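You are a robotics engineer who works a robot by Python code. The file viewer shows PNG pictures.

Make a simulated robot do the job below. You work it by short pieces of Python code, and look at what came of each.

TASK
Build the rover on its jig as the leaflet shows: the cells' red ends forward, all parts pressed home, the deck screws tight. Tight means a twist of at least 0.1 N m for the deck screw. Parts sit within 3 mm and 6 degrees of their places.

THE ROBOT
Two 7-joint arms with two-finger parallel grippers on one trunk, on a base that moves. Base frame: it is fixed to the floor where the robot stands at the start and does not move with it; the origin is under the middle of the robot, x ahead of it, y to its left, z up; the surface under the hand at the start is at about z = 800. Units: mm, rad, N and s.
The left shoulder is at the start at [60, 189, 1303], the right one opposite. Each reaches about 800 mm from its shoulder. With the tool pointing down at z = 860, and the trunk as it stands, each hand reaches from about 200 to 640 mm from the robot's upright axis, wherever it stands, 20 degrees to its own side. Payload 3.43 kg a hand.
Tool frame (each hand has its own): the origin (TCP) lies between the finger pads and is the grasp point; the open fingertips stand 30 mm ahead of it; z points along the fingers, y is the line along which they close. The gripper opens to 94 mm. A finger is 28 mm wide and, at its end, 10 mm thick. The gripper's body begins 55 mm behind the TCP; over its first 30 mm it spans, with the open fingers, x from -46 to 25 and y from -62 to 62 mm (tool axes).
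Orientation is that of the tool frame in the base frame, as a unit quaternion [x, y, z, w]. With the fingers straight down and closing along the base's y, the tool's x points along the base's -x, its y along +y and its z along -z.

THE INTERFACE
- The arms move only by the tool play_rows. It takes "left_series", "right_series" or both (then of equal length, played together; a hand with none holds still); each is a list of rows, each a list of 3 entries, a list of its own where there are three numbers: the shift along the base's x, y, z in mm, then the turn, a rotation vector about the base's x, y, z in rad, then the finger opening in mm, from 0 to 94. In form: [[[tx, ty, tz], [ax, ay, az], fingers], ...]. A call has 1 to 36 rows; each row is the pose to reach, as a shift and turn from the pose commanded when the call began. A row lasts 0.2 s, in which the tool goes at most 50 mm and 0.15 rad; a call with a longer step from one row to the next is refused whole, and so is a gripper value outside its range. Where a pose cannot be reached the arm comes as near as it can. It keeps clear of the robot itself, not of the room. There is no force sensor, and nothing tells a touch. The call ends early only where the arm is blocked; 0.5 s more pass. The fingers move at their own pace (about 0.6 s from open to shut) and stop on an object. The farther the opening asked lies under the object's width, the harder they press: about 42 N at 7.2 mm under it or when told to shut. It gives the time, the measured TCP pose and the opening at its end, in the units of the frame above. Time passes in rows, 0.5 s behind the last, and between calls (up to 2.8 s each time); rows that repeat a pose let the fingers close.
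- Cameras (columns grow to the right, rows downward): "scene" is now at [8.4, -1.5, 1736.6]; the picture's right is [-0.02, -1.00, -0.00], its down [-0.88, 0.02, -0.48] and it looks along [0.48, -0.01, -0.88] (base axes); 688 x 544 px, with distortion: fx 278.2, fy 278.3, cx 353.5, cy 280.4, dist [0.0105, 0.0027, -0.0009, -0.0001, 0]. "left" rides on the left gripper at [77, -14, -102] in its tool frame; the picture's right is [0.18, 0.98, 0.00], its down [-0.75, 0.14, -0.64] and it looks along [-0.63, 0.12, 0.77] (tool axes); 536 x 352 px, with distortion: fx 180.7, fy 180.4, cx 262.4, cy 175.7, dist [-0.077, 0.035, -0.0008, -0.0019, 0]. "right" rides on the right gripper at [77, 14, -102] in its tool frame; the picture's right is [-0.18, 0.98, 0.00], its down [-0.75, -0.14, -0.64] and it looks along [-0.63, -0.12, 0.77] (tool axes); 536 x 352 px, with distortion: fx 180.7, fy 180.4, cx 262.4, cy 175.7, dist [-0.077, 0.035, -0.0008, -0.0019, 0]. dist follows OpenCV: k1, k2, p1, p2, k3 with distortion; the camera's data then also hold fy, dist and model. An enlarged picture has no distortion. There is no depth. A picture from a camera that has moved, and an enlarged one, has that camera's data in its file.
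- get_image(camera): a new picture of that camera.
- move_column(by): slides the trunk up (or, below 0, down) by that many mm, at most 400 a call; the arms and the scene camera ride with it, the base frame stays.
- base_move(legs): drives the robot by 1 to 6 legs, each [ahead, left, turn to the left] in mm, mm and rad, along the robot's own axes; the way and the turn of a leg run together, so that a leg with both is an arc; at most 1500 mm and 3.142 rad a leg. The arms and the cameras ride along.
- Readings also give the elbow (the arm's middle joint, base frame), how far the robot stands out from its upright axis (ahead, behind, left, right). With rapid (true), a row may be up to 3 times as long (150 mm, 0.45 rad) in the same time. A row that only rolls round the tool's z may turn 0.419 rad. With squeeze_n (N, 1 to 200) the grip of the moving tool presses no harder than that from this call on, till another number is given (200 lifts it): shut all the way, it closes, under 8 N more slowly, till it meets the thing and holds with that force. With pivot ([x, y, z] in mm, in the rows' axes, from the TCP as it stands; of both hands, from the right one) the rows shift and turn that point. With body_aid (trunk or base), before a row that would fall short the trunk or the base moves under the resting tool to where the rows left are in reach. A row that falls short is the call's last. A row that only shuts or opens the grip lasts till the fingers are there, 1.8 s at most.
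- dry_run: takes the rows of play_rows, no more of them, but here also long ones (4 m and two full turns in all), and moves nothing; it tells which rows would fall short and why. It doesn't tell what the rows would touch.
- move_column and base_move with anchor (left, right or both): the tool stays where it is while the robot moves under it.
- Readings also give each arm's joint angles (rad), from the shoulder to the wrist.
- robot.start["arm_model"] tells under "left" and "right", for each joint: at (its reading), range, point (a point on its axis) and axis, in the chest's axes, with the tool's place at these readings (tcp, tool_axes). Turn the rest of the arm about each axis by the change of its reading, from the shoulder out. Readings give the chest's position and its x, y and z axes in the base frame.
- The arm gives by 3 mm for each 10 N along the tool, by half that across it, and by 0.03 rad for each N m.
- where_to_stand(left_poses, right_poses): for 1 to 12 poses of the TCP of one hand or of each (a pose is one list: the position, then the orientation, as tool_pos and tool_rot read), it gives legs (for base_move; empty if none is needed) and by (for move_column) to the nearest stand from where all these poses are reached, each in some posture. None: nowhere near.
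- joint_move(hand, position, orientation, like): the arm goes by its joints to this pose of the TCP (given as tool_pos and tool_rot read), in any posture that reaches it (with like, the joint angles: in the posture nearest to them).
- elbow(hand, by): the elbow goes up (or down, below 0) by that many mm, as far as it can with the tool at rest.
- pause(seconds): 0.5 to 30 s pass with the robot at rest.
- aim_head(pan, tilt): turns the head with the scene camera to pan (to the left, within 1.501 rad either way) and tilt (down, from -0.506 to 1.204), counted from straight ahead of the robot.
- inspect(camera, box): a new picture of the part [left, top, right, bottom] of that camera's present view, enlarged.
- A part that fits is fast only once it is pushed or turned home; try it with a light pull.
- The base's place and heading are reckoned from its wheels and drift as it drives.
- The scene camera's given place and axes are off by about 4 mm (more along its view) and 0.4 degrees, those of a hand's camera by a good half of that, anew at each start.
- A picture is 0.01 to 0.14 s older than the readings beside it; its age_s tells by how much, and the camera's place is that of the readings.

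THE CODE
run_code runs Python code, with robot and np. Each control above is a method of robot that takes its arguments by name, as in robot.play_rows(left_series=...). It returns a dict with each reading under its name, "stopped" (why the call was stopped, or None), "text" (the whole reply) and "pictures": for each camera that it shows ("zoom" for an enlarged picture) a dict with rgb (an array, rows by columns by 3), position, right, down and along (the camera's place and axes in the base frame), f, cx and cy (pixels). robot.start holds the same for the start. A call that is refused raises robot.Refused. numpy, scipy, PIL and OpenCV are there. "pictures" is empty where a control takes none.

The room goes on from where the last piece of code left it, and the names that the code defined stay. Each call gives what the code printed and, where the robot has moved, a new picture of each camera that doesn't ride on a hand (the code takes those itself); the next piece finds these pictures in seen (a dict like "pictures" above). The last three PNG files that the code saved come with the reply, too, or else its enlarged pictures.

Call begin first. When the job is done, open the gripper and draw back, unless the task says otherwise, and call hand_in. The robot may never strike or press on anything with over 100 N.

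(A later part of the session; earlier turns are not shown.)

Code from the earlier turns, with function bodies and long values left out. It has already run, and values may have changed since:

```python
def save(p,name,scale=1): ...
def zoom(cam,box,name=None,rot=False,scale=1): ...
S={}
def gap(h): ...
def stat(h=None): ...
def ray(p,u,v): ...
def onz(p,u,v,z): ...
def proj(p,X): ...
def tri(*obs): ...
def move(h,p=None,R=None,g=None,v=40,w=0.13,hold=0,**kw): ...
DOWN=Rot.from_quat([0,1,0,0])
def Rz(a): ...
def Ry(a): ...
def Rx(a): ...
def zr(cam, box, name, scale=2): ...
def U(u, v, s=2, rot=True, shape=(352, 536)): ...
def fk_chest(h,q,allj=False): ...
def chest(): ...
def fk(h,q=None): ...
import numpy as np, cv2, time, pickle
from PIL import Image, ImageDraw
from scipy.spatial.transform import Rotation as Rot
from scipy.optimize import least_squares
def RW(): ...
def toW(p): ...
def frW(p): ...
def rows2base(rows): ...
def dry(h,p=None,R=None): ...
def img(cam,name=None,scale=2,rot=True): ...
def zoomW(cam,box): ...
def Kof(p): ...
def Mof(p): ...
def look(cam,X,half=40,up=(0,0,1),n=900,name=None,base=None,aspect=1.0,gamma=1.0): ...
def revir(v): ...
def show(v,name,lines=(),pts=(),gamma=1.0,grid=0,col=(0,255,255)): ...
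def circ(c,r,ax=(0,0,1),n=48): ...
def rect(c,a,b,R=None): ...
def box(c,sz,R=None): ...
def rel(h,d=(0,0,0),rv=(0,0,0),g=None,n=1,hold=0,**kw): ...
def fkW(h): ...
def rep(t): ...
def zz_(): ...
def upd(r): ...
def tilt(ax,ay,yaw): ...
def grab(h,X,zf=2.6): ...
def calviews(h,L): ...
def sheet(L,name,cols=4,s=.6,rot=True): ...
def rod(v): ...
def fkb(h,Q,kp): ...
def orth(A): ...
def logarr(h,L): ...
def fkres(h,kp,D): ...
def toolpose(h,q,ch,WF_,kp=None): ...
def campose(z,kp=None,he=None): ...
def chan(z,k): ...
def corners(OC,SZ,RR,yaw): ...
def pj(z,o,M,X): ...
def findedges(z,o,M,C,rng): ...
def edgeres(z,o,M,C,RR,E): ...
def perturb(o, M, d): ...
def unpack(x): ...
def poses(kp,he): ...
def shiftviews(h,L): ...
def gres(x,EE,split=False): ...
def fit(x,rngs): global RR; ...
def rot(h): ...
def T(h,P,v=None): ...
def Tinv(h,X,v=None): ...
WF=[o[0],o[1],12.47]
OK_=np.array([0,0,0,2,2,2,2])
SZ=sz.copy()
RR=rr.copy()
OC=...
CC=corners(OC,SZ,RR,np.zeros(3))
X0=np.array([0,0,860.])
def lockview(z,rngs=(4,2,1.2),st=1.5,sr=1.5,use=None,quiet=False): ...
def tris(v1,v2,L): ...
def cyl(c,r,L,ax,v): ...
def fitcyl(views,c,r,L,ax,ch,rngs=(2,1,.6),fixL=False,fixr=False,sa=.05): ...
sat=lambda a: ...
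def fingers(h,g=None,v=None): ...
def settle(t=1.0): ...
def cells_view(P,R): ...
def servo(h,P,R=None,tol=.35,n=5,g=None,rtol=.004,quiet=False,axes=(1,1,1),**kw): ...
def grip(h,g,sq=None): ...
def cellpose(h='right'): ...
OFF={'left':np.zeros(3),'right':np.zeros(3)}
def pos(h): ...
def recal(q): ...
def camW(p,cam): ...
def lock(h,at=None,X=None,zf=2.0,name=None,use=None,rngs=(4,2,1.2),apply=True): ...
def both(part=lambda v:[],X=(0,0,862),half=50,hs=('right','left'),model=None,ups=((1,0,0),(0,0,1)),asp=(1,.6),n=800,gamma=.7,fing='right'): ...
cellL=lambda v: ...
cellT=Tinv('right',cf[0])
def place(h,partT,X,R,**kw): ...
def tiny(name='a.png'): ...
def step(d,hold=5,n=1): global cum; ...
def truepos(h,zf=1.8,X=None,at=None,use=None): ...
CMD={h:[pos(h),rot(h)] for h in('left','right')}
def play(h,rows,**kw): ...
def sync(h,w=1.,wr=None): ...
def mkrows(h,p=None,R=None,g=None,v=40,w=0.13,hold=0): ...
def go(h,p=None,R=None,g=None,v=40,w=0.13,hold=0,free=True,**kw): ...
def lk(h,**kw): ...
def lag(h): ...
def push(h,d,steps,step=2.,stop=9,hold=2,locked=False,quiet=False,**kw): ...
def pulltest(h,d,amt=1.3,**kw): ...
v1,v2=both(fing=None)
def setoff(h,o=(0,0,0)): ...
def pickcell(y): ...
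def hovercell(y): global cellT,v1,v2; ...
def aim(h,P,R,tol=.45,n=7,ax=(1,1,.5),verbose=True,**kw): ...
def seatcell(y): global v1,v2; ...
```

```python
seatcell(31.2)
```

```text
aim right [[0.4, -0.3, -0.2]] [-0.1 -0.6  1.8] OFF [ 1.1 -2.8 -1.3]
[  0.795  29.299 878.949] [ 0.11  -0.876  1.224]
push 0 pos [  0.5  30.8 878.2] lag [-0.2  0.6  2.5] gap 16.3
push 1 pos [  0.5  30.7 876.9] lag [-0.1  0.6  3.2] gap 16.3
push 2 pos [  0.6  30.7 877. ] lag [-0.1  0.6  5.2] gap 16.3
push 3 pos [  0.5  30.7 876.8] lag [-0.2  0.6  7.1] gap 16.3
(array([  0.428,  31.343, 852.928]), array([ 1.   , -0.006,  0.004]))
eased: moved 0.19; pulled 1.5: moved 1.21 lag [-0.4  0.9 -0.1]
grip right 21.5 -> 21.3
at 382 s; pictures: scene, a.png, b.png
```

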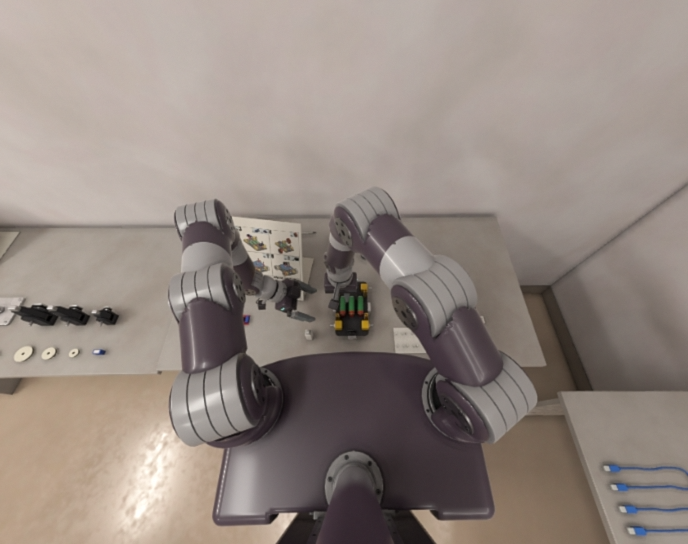

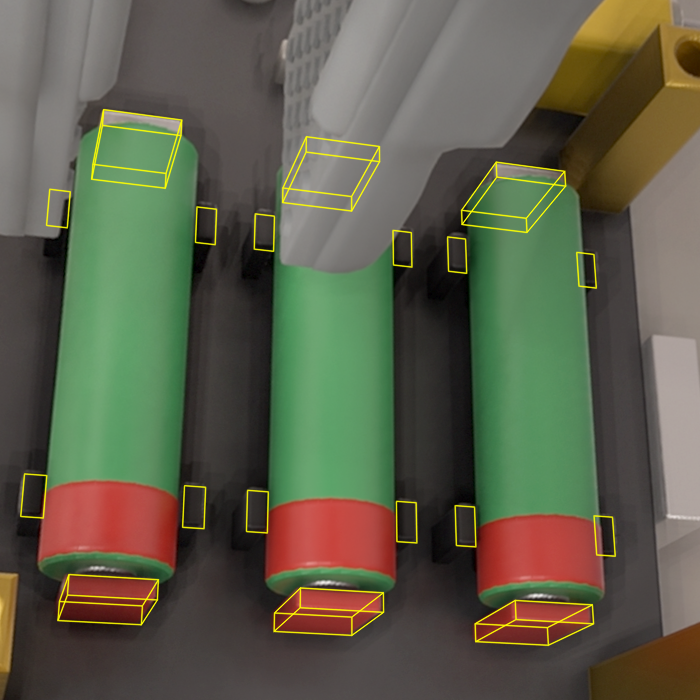

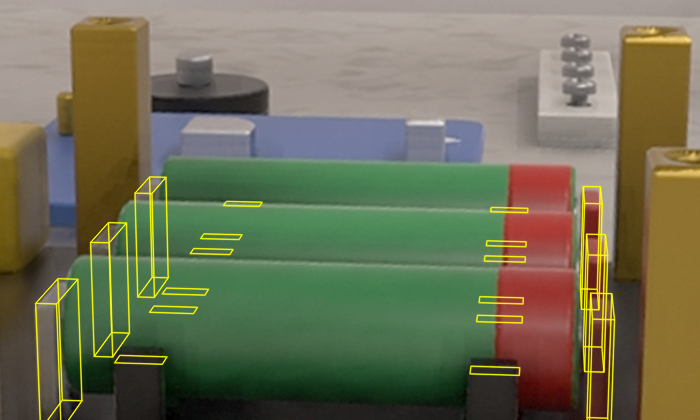

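```python
def cellheights():
    go('right',[0,0,960],DOWN,g=60,hold=4);lk('right');lk('left',zf=3.5)
    v1=look('right',[0,0,855],55,up=(1,0,0),n=800);v2=look('left',[0,0,858],50,n=900,aspect=.5)
    lockview(v1,(2,1),quiet=True)
    for y in(31,0,-31): fitcyl([v1,v2],[0,y,853],9,64.6,[1,0,0],sat,rngs=(1.5,1,.5),fixL=True,fixr=True,sa=.02)
    show(v2,'a.png',sum([cyl([0.3,y,852.9],9,64.6,[1,0,0],v2) for y in(31,0,-31)],[]),gamma=.7)
cellheights()
go('right',[0,31,905],DOWN,g=0,hold=4);aim('right',[0,31,897],DOWN,tol=.8)
push('right',[0,0,-1],9,2,stop=9,locked=True)
go('right',[0,31,920],v=10)
cellheights()
```

```text
cyl [  0.37  31.18 852.82] r 9.01 L 63.92 ax [ 1.    -0.008  0.006] res 0.05 [146, 94]
cyl [  0.19   0.3  852.9 ] r 9.00 L 64.41 ax [ 1.    -0.001 -0.004] res 0.05 [147, 87]
cyl [  0.1  -31.15 853.14] r 8.99 L 64.34 ax [ 1.    -0.003 -0.003] res 0.04 [146, 87]
aim right [[0.4, 0.3, 0.1]] [ 0.8 -1.3  0.7] OFF [ 1.7 -2.2 -1.9]
push 0 pos [ -0.6  31.2 895.2] lag [-0.9 -0.   0.1] gap 0.2
push 1 pos [ -0.8  31.2 893.8] lag [-1.1 -0.1  0.6] gap 0.2
push 2 pos [ -0.8  30.  892.5] lag [-1.1 -1.2  1.4] gap 0.2
push 3 pos [ -0.9  30.  892.5] lag [-1.2 -1.3  3.4] gap 0.2
push 4 pos [ -0.8  30.  892.2] lag [-1.1 -1.3  5.1] gap 0.2
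push 5 pos [ -1.   30.  892.4] lag [-1.3 -1.3  7.3] gap 0.2
push 6 pos [ -0.8  30.1 892.1] lag [-1.1 -1.2  9. ] gap 0.2
cyl [  0.48  31.16 852.68] r 9.01 L 63.89 ax [ 1.    -0.007  0.004] res 0.06 [143, 95]
cyl [  0.24   0.29 852.9 ] r 9.00 L 64.24 ax [ 1.    -0.    -0.002] res 0.05 [147, 87]
cyl [  0.15 -31.13 853.16] r 8.98 L 64.27 ax [ 1.    -0.002 -0.001] res 0.04 [146, 87]
at 393 s; pictures: scene, a.png
```

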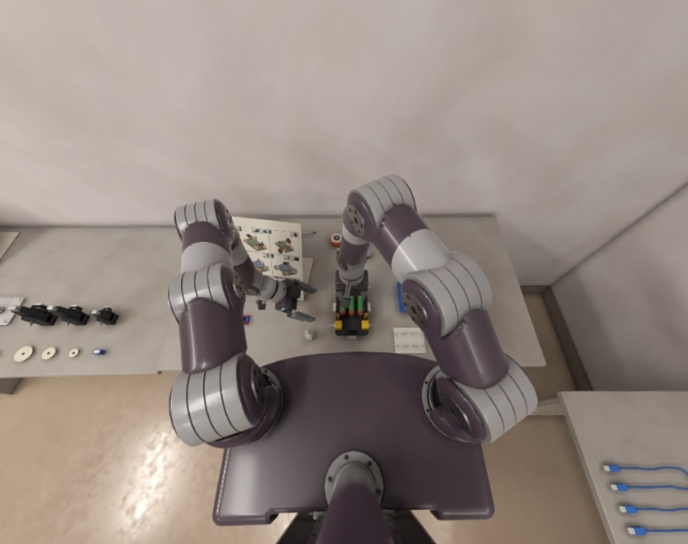

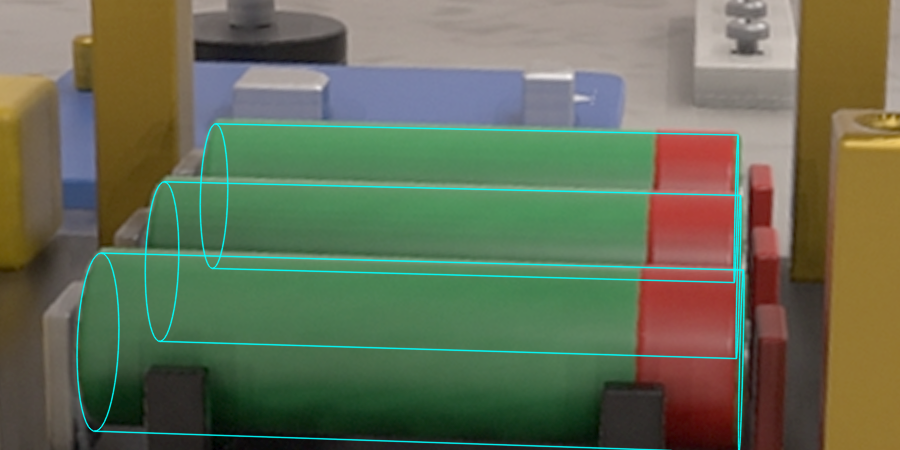

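```python
def slipcell(y):
    go('right',[0,y,905],DOWN,g=22,hold=4);aim('right',[0.3,y,898],DOWN,tol=.6)
    go('right',[0.3,y,875],DOWN,v=8,hold=2)
    grip('right',0,1.5);settle(1.5);print(gap('right'))
    va=look('left',[0,y,858],50,n=700,aspect=.5)
    rel('right',(0,0,3.5),n=3,hold=3);print(lk('right'),lag('right'),gap('right'))
    vb=look('left',[0,y,858],50,n=700,aspect=.5)
    L=cyl([0.3,y,852.9],9,64.6,[1,0,0],va)
    Image.fromarray(np.vstack([show(va,None,L,gamma=.7),show(vb,None,L,gamma=.7)])).save('a.png')
slipcell(31)
```

```text
aim right [[-0.3, -0.1, -0.2]] [-0.3  0.4  2.6] OFF [ 1.2 -1.1 -1.3]
grip right 0 -> 17.3
17.6
[  0.894  30.889 878.19 ] [ 0.594 -0.111 -0.31 ] 17.6
at 401 s; pictures: scene, a.png
```

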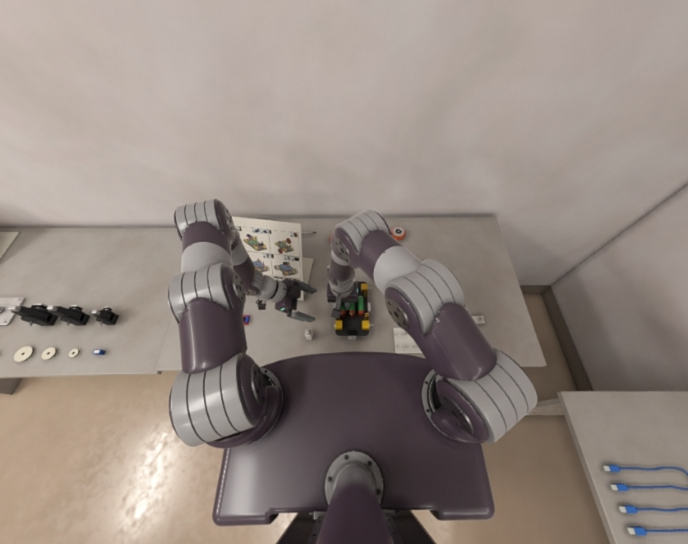

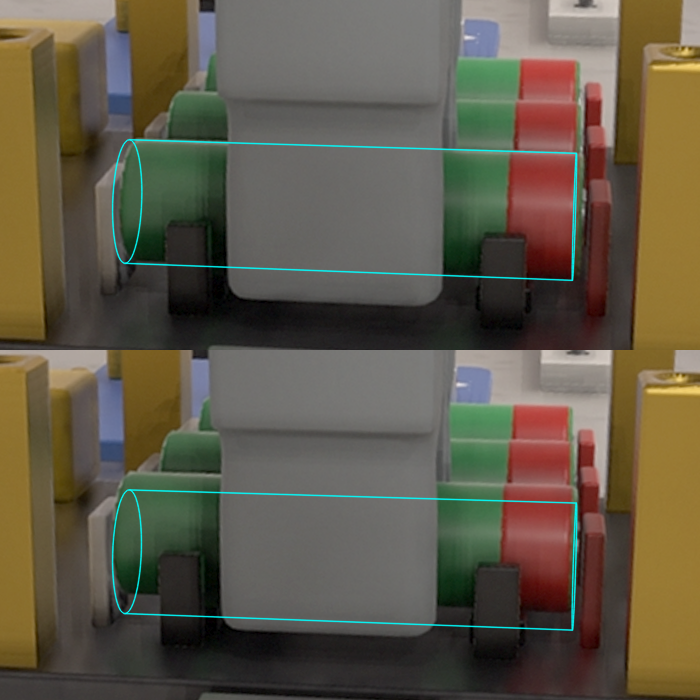

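```python
rel('right',(0,0,-5),n=4,hold=3)
grip('right',22,200)
go('right',CMD['right'][0]+[0,0,30],v=10)
cellheights()
z=lock('left',zf=3.0,name='b.png');z=lock('right')
```

```text
grip right 22 -> 21.3
cyl [  0.48  30.9  852.64] r 9.00 L 64.06 ax [ 1.    -0.004 -0.   ] res 0.05 [146, 93]
cyl [  0.34  -0.46 852.83] r 9.00 L 64.36 ax [ 1.    -0.003 -0.002] res 0.05 [147, 86]
cyl [  0.18 -31.17 853.07] r 9.00 L 64.28 ax [ 1.    -0.003 -0.002] res 0.04 [146, 86]
lock left shift [ 0.03 -0.    0.04] rot [4.1 2.4 4.1] OFF [ 1.18  1.98 -2.58] n [13 15 12 17 24 19 20] res 0.28
lock right shift [-0.04  0.03  0.06] rot [-0.  -0.8  6.3] OFF [ 0.81 -0.38 -1.06] n [11 10 11 11 25 20 50] res 0.19
at 406 s; pictures: scene, a.png, b.png
```

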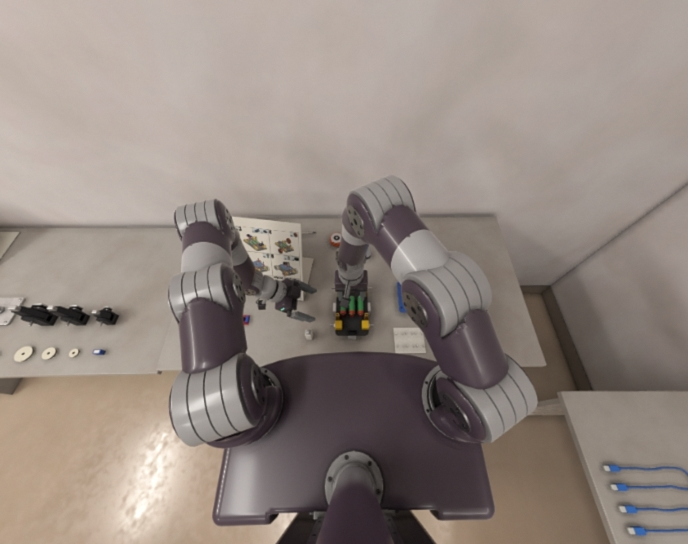

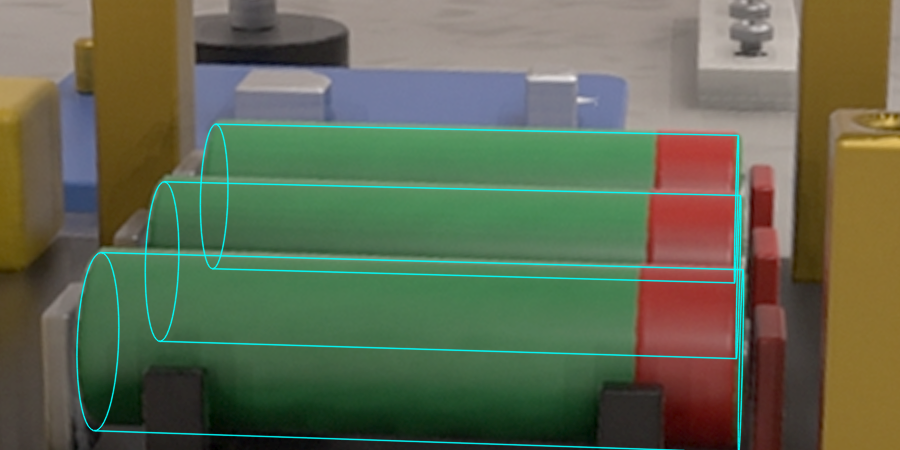

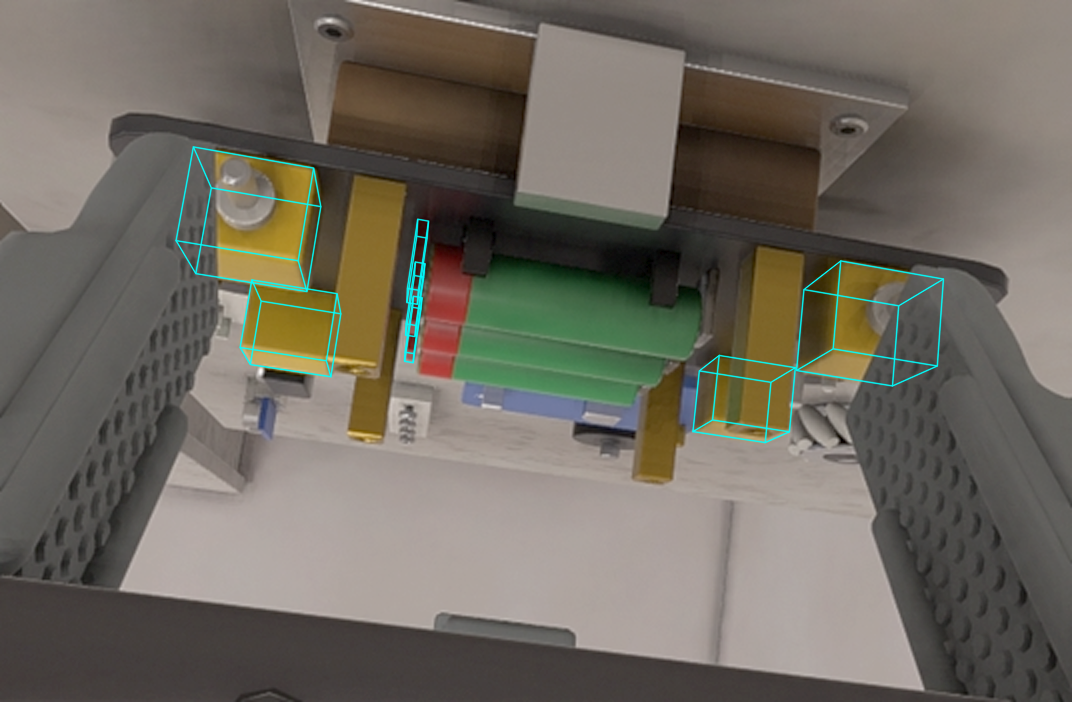

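```python
def lockview(z,rngs=(4,2,1.2),st=1.5,sr=1.5,use=None,quiet=False,sy=12.):
    o,M=z['position'].copy(),Mof(z);d=np.zeros(7);k=z['f']/np.linalg.norm(o-X0);zz=z
    if k>2.6:
        s_=2.4/k;zz=dict(z);zz['rgb']=cv2.resize(z['rgb'],None,fx=s_,fy=s_,interpolation=cv2.INTER_AREA)
        zz['f']=z['f']*s_;zz['cx']=(z['cx']+.5)*s_-.5;zz['cy']=(z['cy']+.5)*s_-.5;k=2.4
    def pp(d):
        Y=rod(np.array([0,0,d[6]*1e-3]));return X0+Y@(o+d[:3]-X0),Y@rod(d[3:6]*1e-3)@M
    for rg in rngs:
        E=findedges(zz,*pp(d),CC,max(2,round(rg*k)))
        if use is not None: E=E[np.isin(E[:,0],use)]
        s=least_squares(lambda d:np.r_[edgeres(zz,*pp(d),CC,RR,E),d[:3]/st,d[3:6]/sr,d[6]/sy],d,loss='soft_l1',f_scale=.4);d=s.x
    o2,M2=pp(d);z['position']=o2;z['right'],z['down'],z['along']=M2.T
    z['lock']=d;z['lockR']=M2@M.T;z['locko']=(o,o2);z['lockq']=(len(E),np.median(abs(s.fun)))
    if not quiet: print('lock',z['lockq'],d.round(2))
    return d
LASTLOCK={}
def truepos(h,zf=1.8,X=None,at=None,use=None,rngs=(3,1.5,1),name=None):
    z=grab(h,X0 if X is None else X,zf);d=lockview(z,rngs,quiet=True,use=use);o,o2=z['locko']
    at=(pos(h)+rot(h).apply([0,0,25]) if np.linalg.norm(pos(h)-X0)<140 else X0) if at is None else np.array(at,float)
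    LASTLOCK[h]=z
    if z['lockq'][0]<25 or z['lockq'][1]>.5: print('weak lock',z['lockq'])
    if name:
        z2=dict(z);z2['rgb']=cv2.resize(z['rgb'],None,fx=1.6,fy=1.6,interpolation=cv2.INTER_CUBIC);z2['f']=z['f']*1.6;z2['cx']=z['cx']*1.6+.3;z2['cy']=z['cy']*1.6+.3
        show(z2,name,[l for c,k in zip(OC,OK_) for l in box(c,SZ[k]-RR[k]*.6)],gamma=.7)
    return pos(h)+(o2+z['lockR']@(at-o))-at
def lockyaw(h): return Rot.from_matrix(LASTLOCK[h]['lockR']).as_rotvec()*1e3
def reframe(dyaw=0,d=(0,0)):
    "turn the work frame by dyaw (mrad) about its origin, shift it by d"
    global WF
    old={h:(frW(CMD[h][0]),RW()*CMD[h][1]) for h in CMD};o=frW([d[0],d[1],0])
    WF=[o[0],o[1],WF[2]+np.degrees(dyaw*1e-3)]
    for h in CMD: CMD[h]=[toW(old[h][0]),RW().inv()*old[h][1]]
lk('right');print(lockyaw('right'));reframe(-lockyaw('right')[2]);lk('right');print(lockyaw('right'),OFF,WF)
go('right',[-20,0,945],DOWN,g=94,hold=5);lk('right')
vs1=look('right',[-90,0,845],30,up=(1,0,0),n=800,aspect=.7,name='a.png',gamma=.5)
go('left',[-85,130,880],tilt(-48,0,-90),hold=5) if 0 else None
go('left',[-60,150,935],tilt(-42,0,-90));go('left',[-85,120,925],tilt(-42,0,-90),hold=5);lk('left',zf=3)
vs2=look('left',[-85,0,835],45,n=900,aspect=.7,name='b.png',gamma=.6)
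```

```text
[ 0.073 -0.729  6.281]
[ 0.066 -0.665  0.185] {'left': array([ 1.182,  1.983, -2.582]), 'right': array([ 0.823, -0.376, -1.096])} [np.float64(488.01562000943596), np.float64(-30.45335331710154), np.float64(12.110099022873698)]
at 410 s; pictures: scene, a.png, b.png
```

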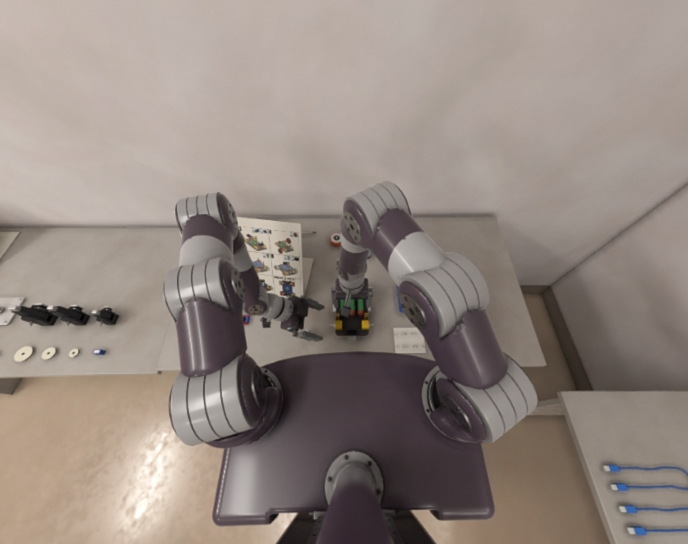

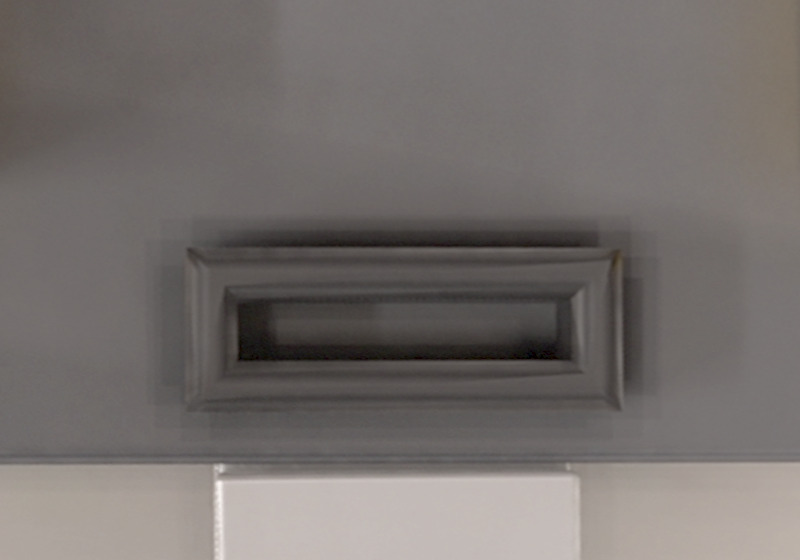

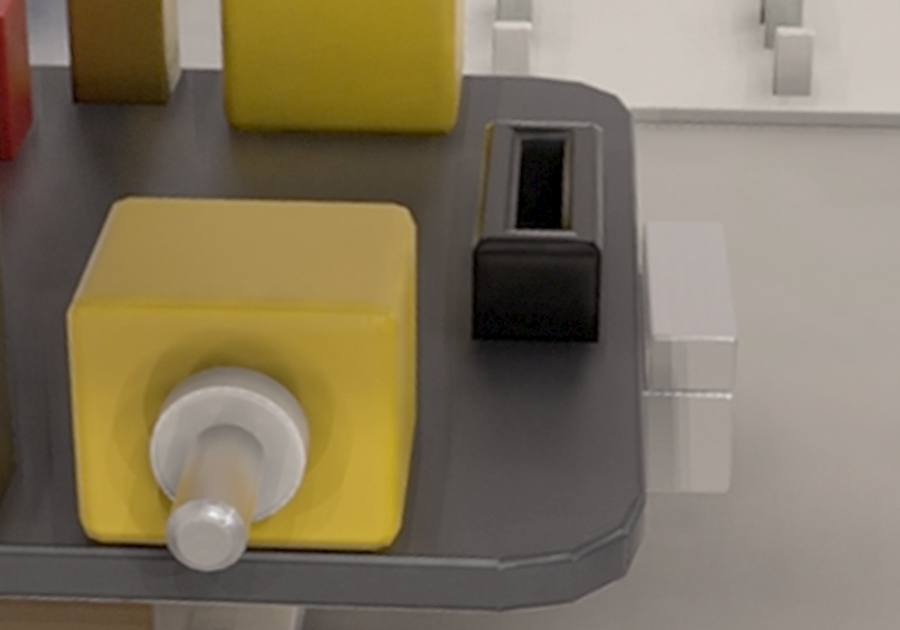

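```python
SL=tris(vs1,vs2,[((186,248),(476,241)),((623,249),(487,123)),((622,410),(602,124)),((187,409),(599,241))]);print(SL.mean(0))
zt=SL.mean(0)[2]
for uv in[(224,286),(589,287),(588,375),(224,374)]: print(onz(vs1,*uv,zt).round(2))
for uv in[(239,302),(571,302),(571,360),(239,360)]: print(onz(vs1,*uv,zt-1).round(2))
go('right',[-20,-60,960]);setoff('right')
go('right',[-60,-435,960],DOWN);go('right',[-90,-435,920],DOWN,hold=6)
vo1=look('right',[-115,-435,820],40,n=800,up=(1,0,0),name='a.png',gamma=.7)
go('right',[-120,-430,920],tilt(0,0,90),hold=6)
vo2=look('right',[-115,-435,820],40,n=800,name='b.png',gamma=.7);stat('right')
```

```text
[-88.14  15.94 850.05] 0.14
[-87.96 -16.25 849.28] 0.06
[-99.82 -16.1  849.47] 0.04
[-99.66  15.83 850.25] 0.05
[-93.894  -0.146 849.761]
[-90.75  13.17 849.76]
[-90.73 -13.64 849.76]
[-97.21 -13.54 849.76]
[-97.16  13.15 849.76]
[-91.87  12.06 848.76]
[-91.8  -12.44 848.76]
[-96.09 -12.43 848.76]
[-96.12  12.05 848.76]
right [-120.005 -430.272  920.24 ] z [-0.005  0.002 -1.   ] y [-1.     0.005  0.005] gap 93.8 q [ 0.831  0.897  0.517  1.716 -0.087  0.016 -2.295]
at 420 s; pictures: scene, a.png, b.png
```

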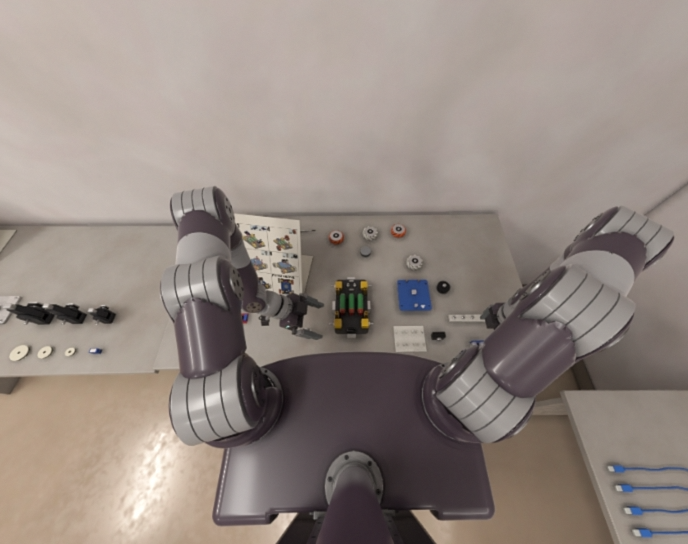

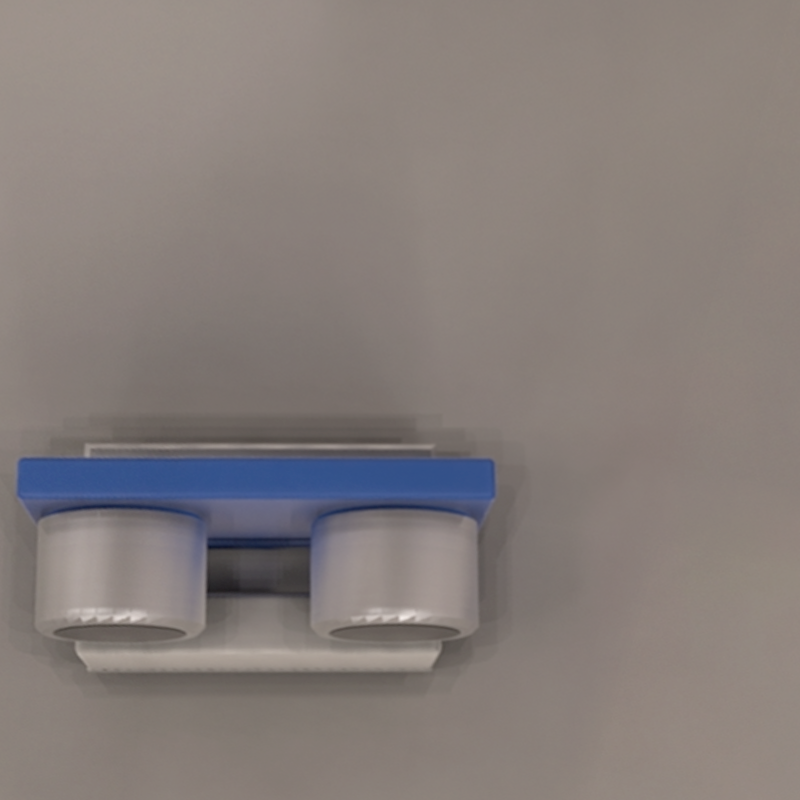

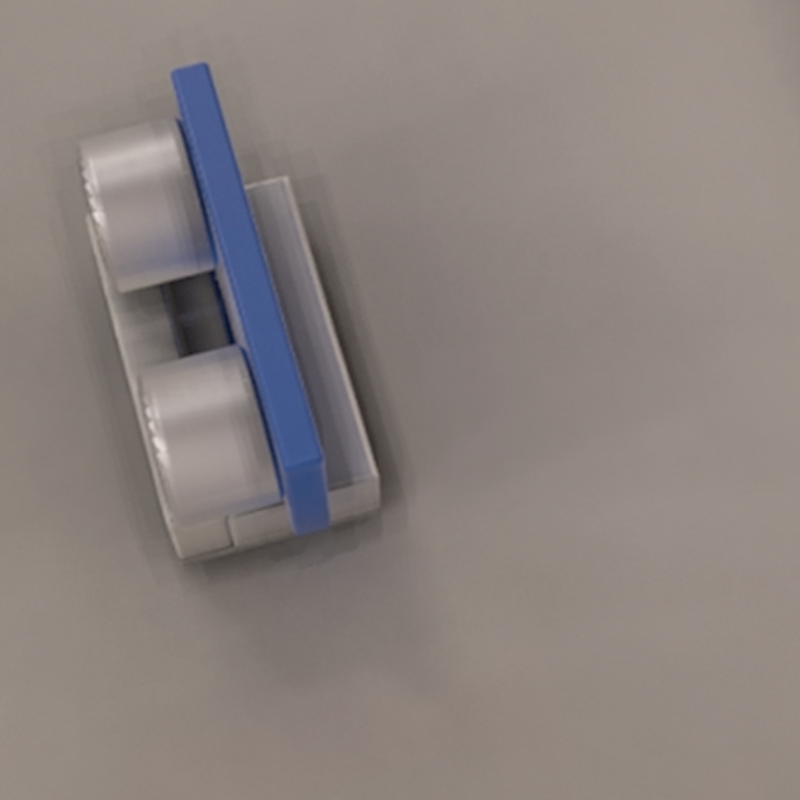

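```python
B=tris(vo1,vo2,[((19,460),(207,63)),((494,461),(323,459)),((495,499),(286,464)),((18,497),(172,70))]);print(B.mean(0))
sb=B.mean(0)
go('right',[sb[0]-10,sb[1],900],DOWN,g=60);go('right',[sb[0]-2,sb[1],875],DOWN,hold=6)
vo3=look('right',sb-[0,0,12],35,n=800,up=(1,0,0));show(vo3,'a.png',[np.vstack([B,B[:1]])]+[(l,(255,0,255)) for l in fingers('right')],gamma=.7);stat('right')
```

```text
[-124.64 -399.2   831.74] 0.41
[-124.36 -443.23  832.66] 0.39
[-127.99 -443.14  833.52] 0.22
[-128.22 -399.32  832.24] 0.4
[-126.302 -421.224  832.54 ]
right [-127.488 -422.204  874.545] z [-0.002 -0.001 -1.   ] y [-0.005  1.    -0.001] gap 59.6 q [ 0.831  0.906  0.784  1.454  0.574 -0.003 -1.396]
at 424 s; pictures: scene, a.png
```

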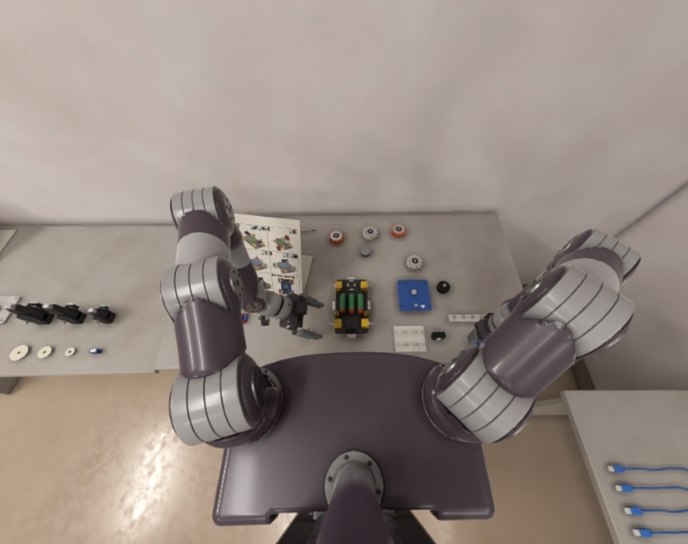

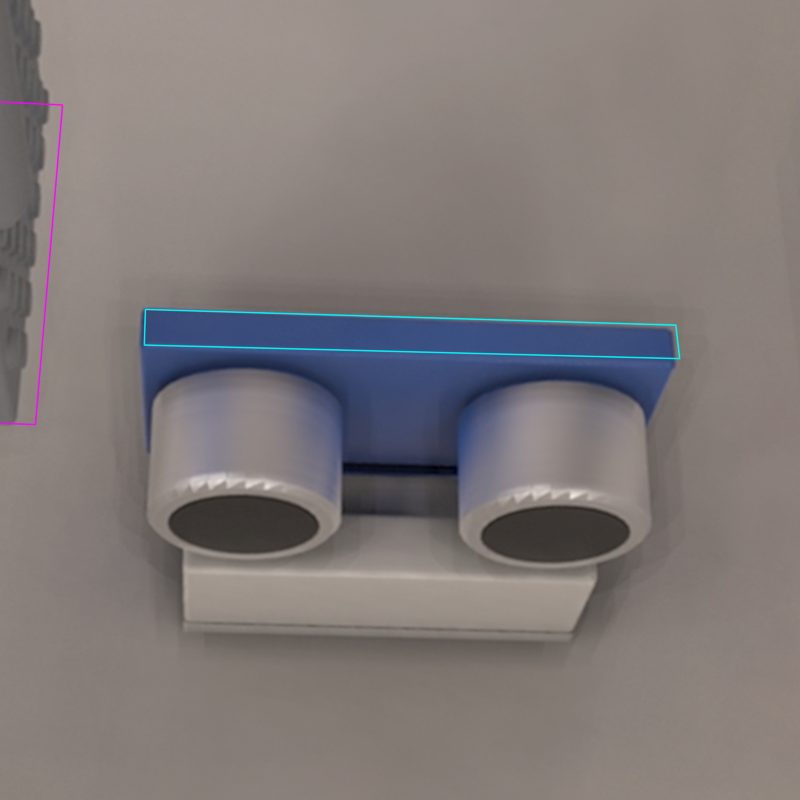

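```python
Rg=Rz(0.3)*DOWN
go('right',[sb[0]-5.5,sb[1]+.3,862],Rg,g=54,v=8,hold=3);sync('right',.5)
go('right',[sb[0]-5.5,sb[1]+.3,846.5],Rg,v=6,hold=3);print(lag('right'))
grip('right',0);settle(.5);sbT=Tinv('right',sb);print(sbT,lag('right'))
go('right',CMD['right'][0]+[0,0,16],v=4,hold=2);print(lag('right'))
v=look('right',T('right',sbT)-[0,0,15],35,n=600,up=(1,0,0),name='c.png',gamma=.7)
go('right',[-125,-415,930]);go('right',[-100,0,930],DOWN);go('right',[-100,0,905],DOWN,hold=5)
lk('right',X=[-60,0,850]);lk('left',zf=3);sync('right',.8)
SLOT=[rect([-94,-.1,849.8],11.7,32.1),rect([-94,-.1,848.8],4.3,24.5)]
sonL=lambda v:box(T('right',sbT+[0,0,10]),[3.6,44,20],rot('right'))
v1,v2=both(sonL,X=(-94,0,865),half=38,model=SLOT,asp=(1,1),gamma=.6)
```

```text
[ 0.199 -0.22  -0.191]
grip right 0 -> 42.6
[-5.576 -0.12  13.406] [-0.113 -0.217 -0.569]
[-0.604 -0.419  0.044]
at 435 s; pictures: scene, c.png, a.png, b.png
```

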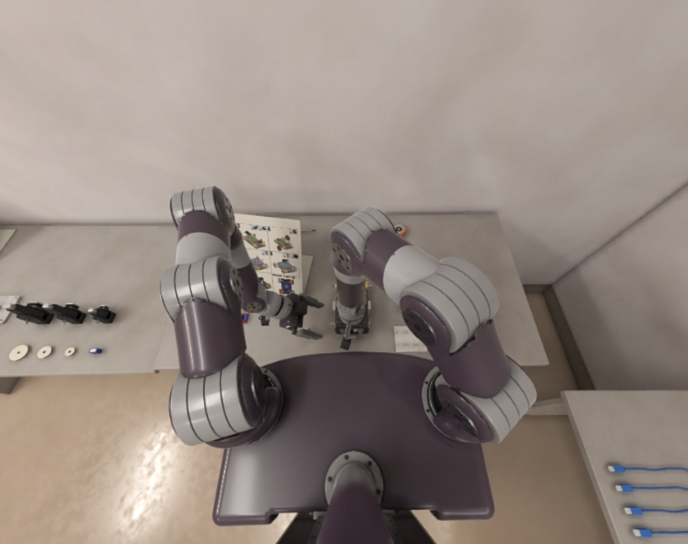

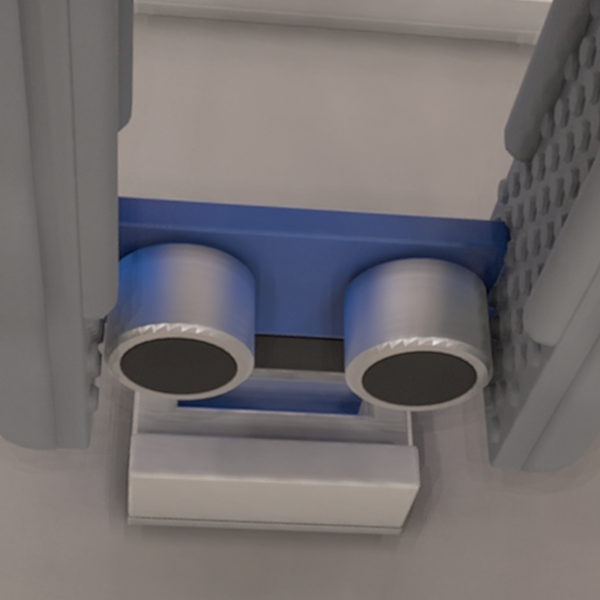

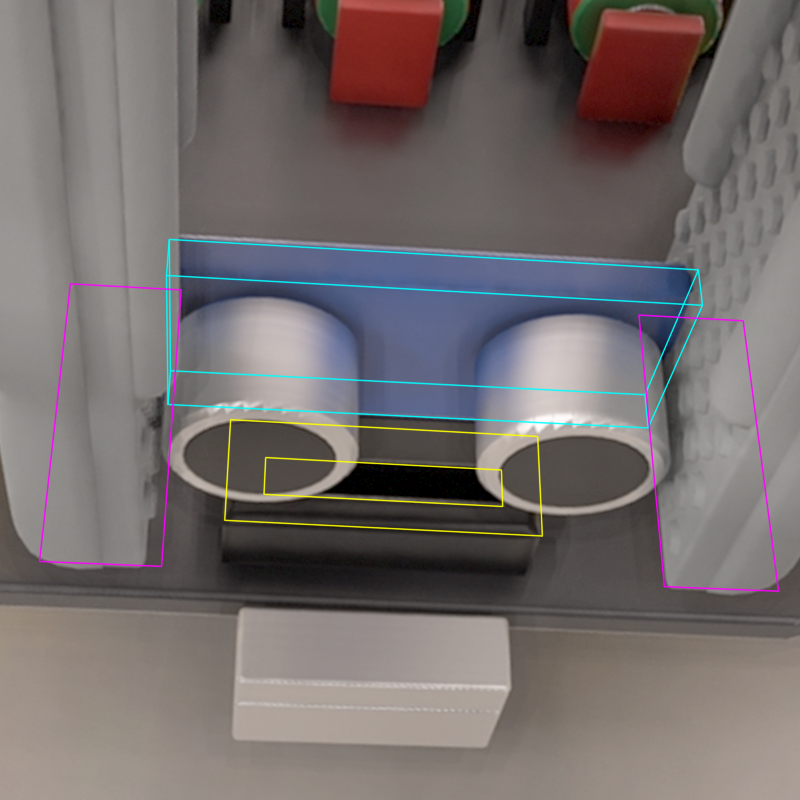

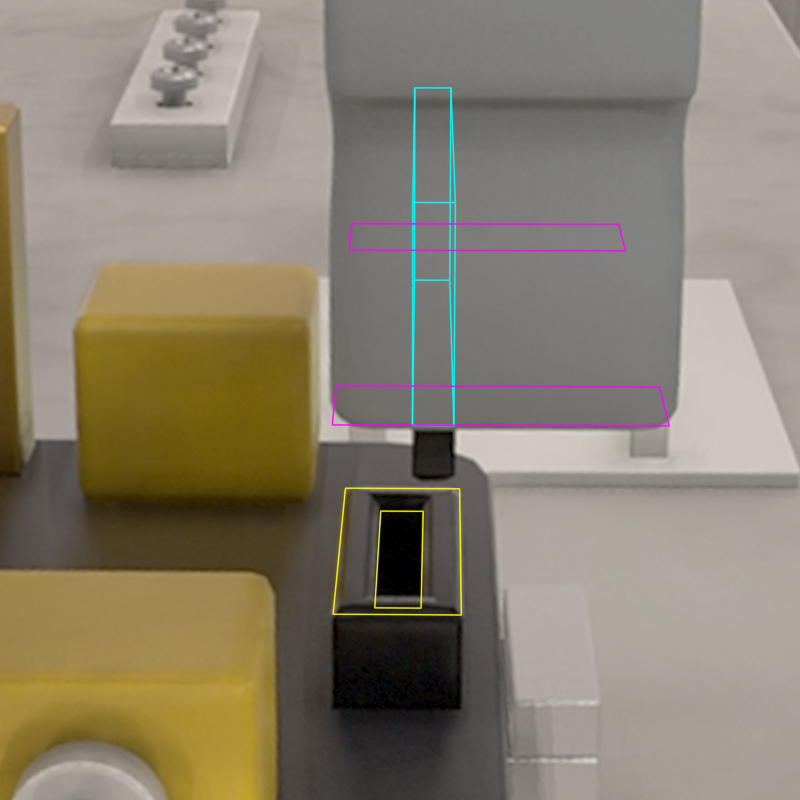

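```python
def onplane(v,u,w,P,n):
    o,d=ray(v,u,w);n=np.array(n,float);return o+d*((np.array(P,float)-o)@n)/(d@n)
print(pos('right'),OFF,lockyaw('right'),lockyaw('left'))
y0=T('right',sbT)[1]
a=onplane(v2,433.5,478,[0,y0+11.5,0],[0,1,0]);print('tab bottom',a,Tinv('right',a))
for uv in[(181,236),(697,264)]: print(Tinv('right',onplane(v1,*uv,T('right',sbT+[-1.8,0,0]),[1,0,0])))
for uv in[(358,418),(478,425)]: print(Tinv('right',onplane(v1,*uv,T('right',sbT+[1.8,0,0]),[1,0,0])))
# transducer faces give the sideways offset
for uv in[(261,452),(574,472)]: print('td',Tinv('right',onplane(v1,*uv,T('right',sbT+[13.8,0,0]),[1,0,0])))
tabT=Tinv('right',a)*[1,0,1]+[0,0.2,0]
```

```text
[-102.648   -0.336  903.571] {'left': array([ 1.189,  0.487, -3.343]), 'right': array([ 2.301, -0.652, -1.334])} [-0.016 -0.042 -0.002] [1.37  1.172 0.38 ]
tab bottom [-97.291  11.068 861.248] [-5.439 11.412 42.31 ]
[-7.52  20.9   13.106]
[ -7.228 -21.794  12.465]
[-3.81   4.615 34.287]
[-3.735 -6.456 34.37 ]
td [ 8.13  13.584 20.461]
td [  8.305 -12.134  21.053]
at 435 s; pictures: none, as the robot has not moved
```

```python
tabT=np.array([-5.44,.55,42.3]);KS=dict(X=[-60,0,850],at=[-94,0,852])
aim('right',np.array([-94.0,-.1,852.5])-DOWN.apply(tabT),DOWN,tol=.4,**KS)
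sonL=lambda v:box(T('right',tabT-[0,0,4]),[3.9,24,8],rot('right'))
lk('left',zf=3,at=[-94,0,852])
v1,v2=both(sonL,X=(-94,0,855),half=28,model=SLOT,asp=(.7,.7),gamma=.55,n=700,fing=None)
```

```text
aim right [[0.0, 0.1, -1.1], [1.0, -0.0, 0.3], [1.2, 0.9, -0.7], [1.1, 0.8, -0.2], [0.2, -0.2, 0.5]] [-1.7  0.9 -2. ] OFF [ 2.3 -1.1 -1.6]
at 440 s; pictures: scene, a.png, b.png
```

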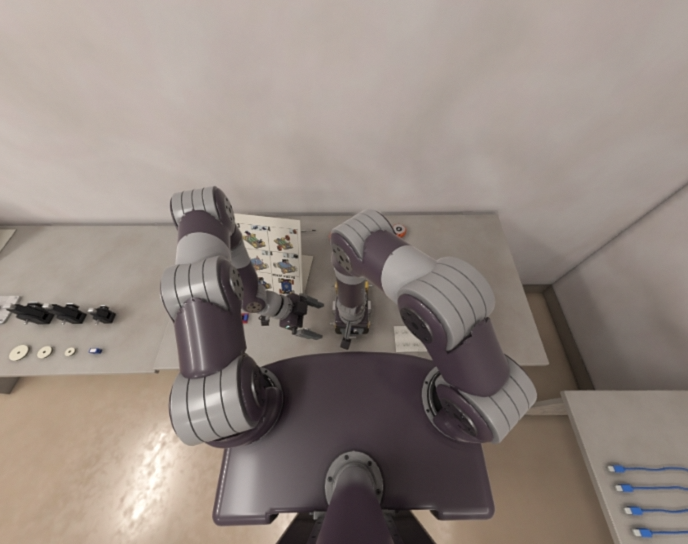

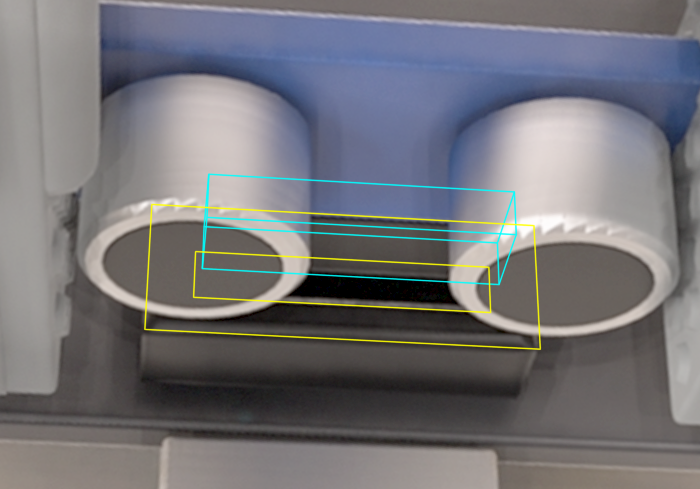

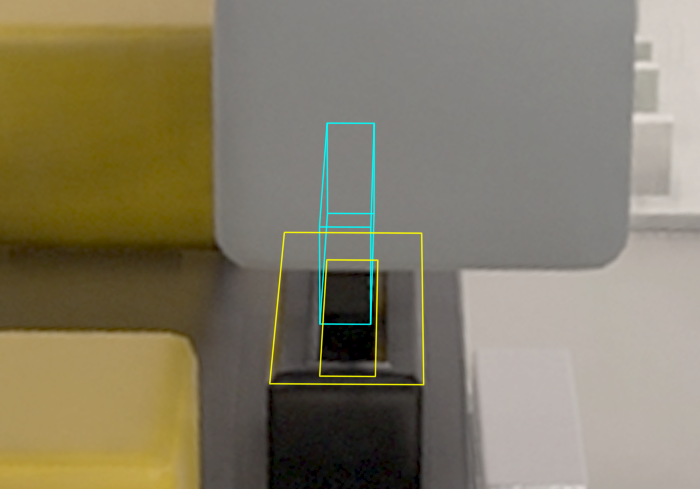

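```python
def press(h,partT,d,steps,step=2.,stop=7,**kw):
    d=np.array(d,float);d/=np.linalg.norm(d)
    for i in range(steps):
        S['bad']=False;rel(h,d*step,hold=2);lk(h,**kw)
        print('press',i,'part',T(h,partT).round(1),'lag',lag(h).round(1),'gap',gap(h))
        if S['bad'] or -lag(h)@d>stop: break
press('right',tabT,[0,0,-1],11,2,stop=7,**KS)
v1,v2=both(sonL,X=(-94,0,855),half=32,model=SLOT,asp=(.7,.7),gamma=.55,n=700,fing=None)
```

```text
press 0 part [-93.3   0.9 851.1] lag [0.4 1.  0.3] gap 42.6
press 1 part [-93.5   0.6 849.5] lag [0.3 0.8 0.7] gap 42.6
press 2 part [-93.2   0.6 848.9] lag [0.5 0.7 2.2] gap 42.6
press 3 part [-93.4   0.  844.4] lag [ 0.5  0.2 -0.4] gap 42.6
press 4 part [-93.6   0.1 843.2] lag [0.2 0.3 0.5] gap 42.6
press 5 part [-93.6  -0.1 841.5] lag [0.2 0.  0.8] gap 42.6
press 6 part [-93.9   0.1 841.6] lag [-0.1  0.2  2.8] gap 42.6
press 7 part [-93.7   0.2 841. ] lag [-0.1  0.3  4.2] gap 42.6
press 8 part [-93.7   0.3 840.7] lag [-0.3  0.5  5.9] gap 42.6
press 9 part [-93.7   0.4 840.5] lag [-0.3  0.6  7.7] gap 42.6
at 448 s; pictures: scene, a.png, b.png
```

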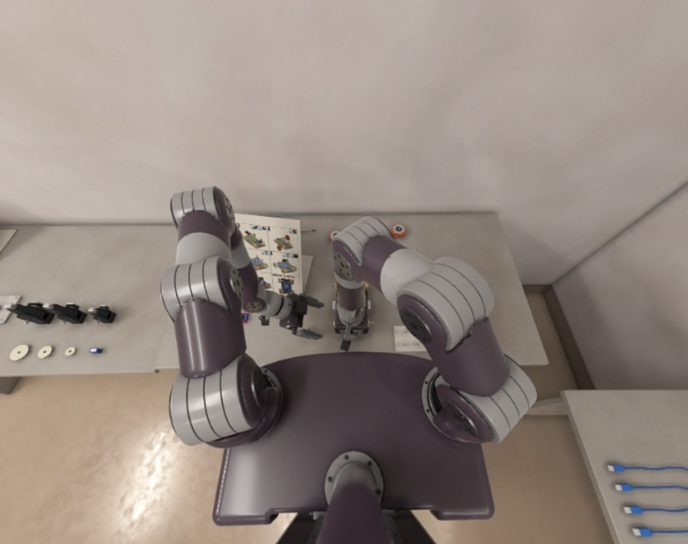

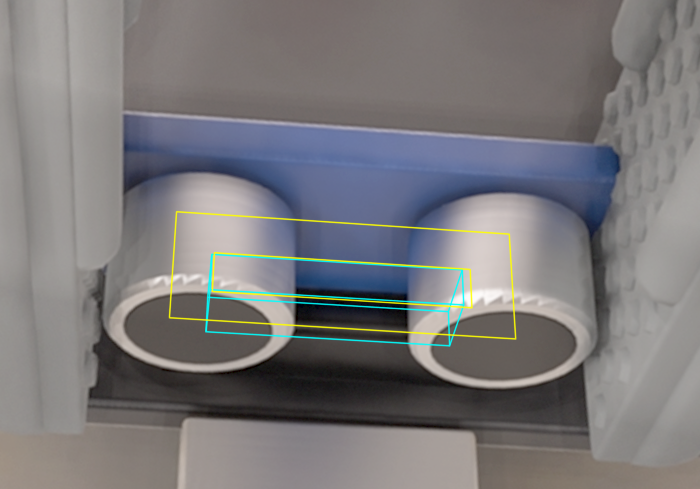

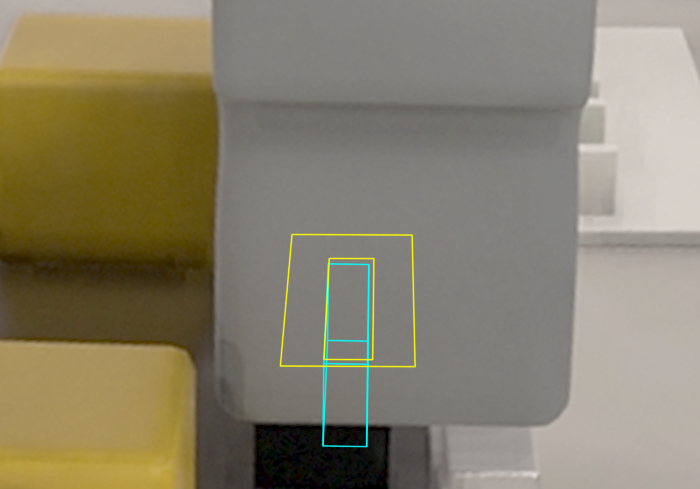

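```python
def pullwatch(h,eye,X,d=(0,0,1),amt=2.,half=32,n=600,asp=.6,**kw):
    d=np.array(d,float);back=lag(h)@d
    rel(h,d*(back-1),n=2,hold=3);va=look(eye,X,half,n=n,aspect=asp)
    rel(h,d*(amt+1),n=2,hold=3);vb=look(eye,X,half,n=n,aspect=asp)
    rel(h,-d*(amt+4),n=3,hold=2);rel(h,d*3,hold=1)
    a=np.hstack([show(va,None,gamma=.6),show(vb,None,gamma=.6)]);a[::40,:,:]=(0,255,255);Image.fromarray(a).save('c.png')
pullwatch('right','left',(-86,20,848))
grip('right',50)
go('right',CMD['right'][0]+[0,0,30],v=8);go('right',[-85,0,935],g=70,hold=4);lk('right',X=[-60,0,850]);lk('left',zf=3,at=[-94,0,852])
v1,v2=both(lambda v:box([-94,0,860],[3.6,44,20]),X=(-94,0,855),half=32,model=SLOT,asp=(.7,.8),gamma=.55,n=600,fing=None)
```

```text
grip right 50 -> 49.7
at 455 s; pictures: scene, c.png, a.png, b.png
```

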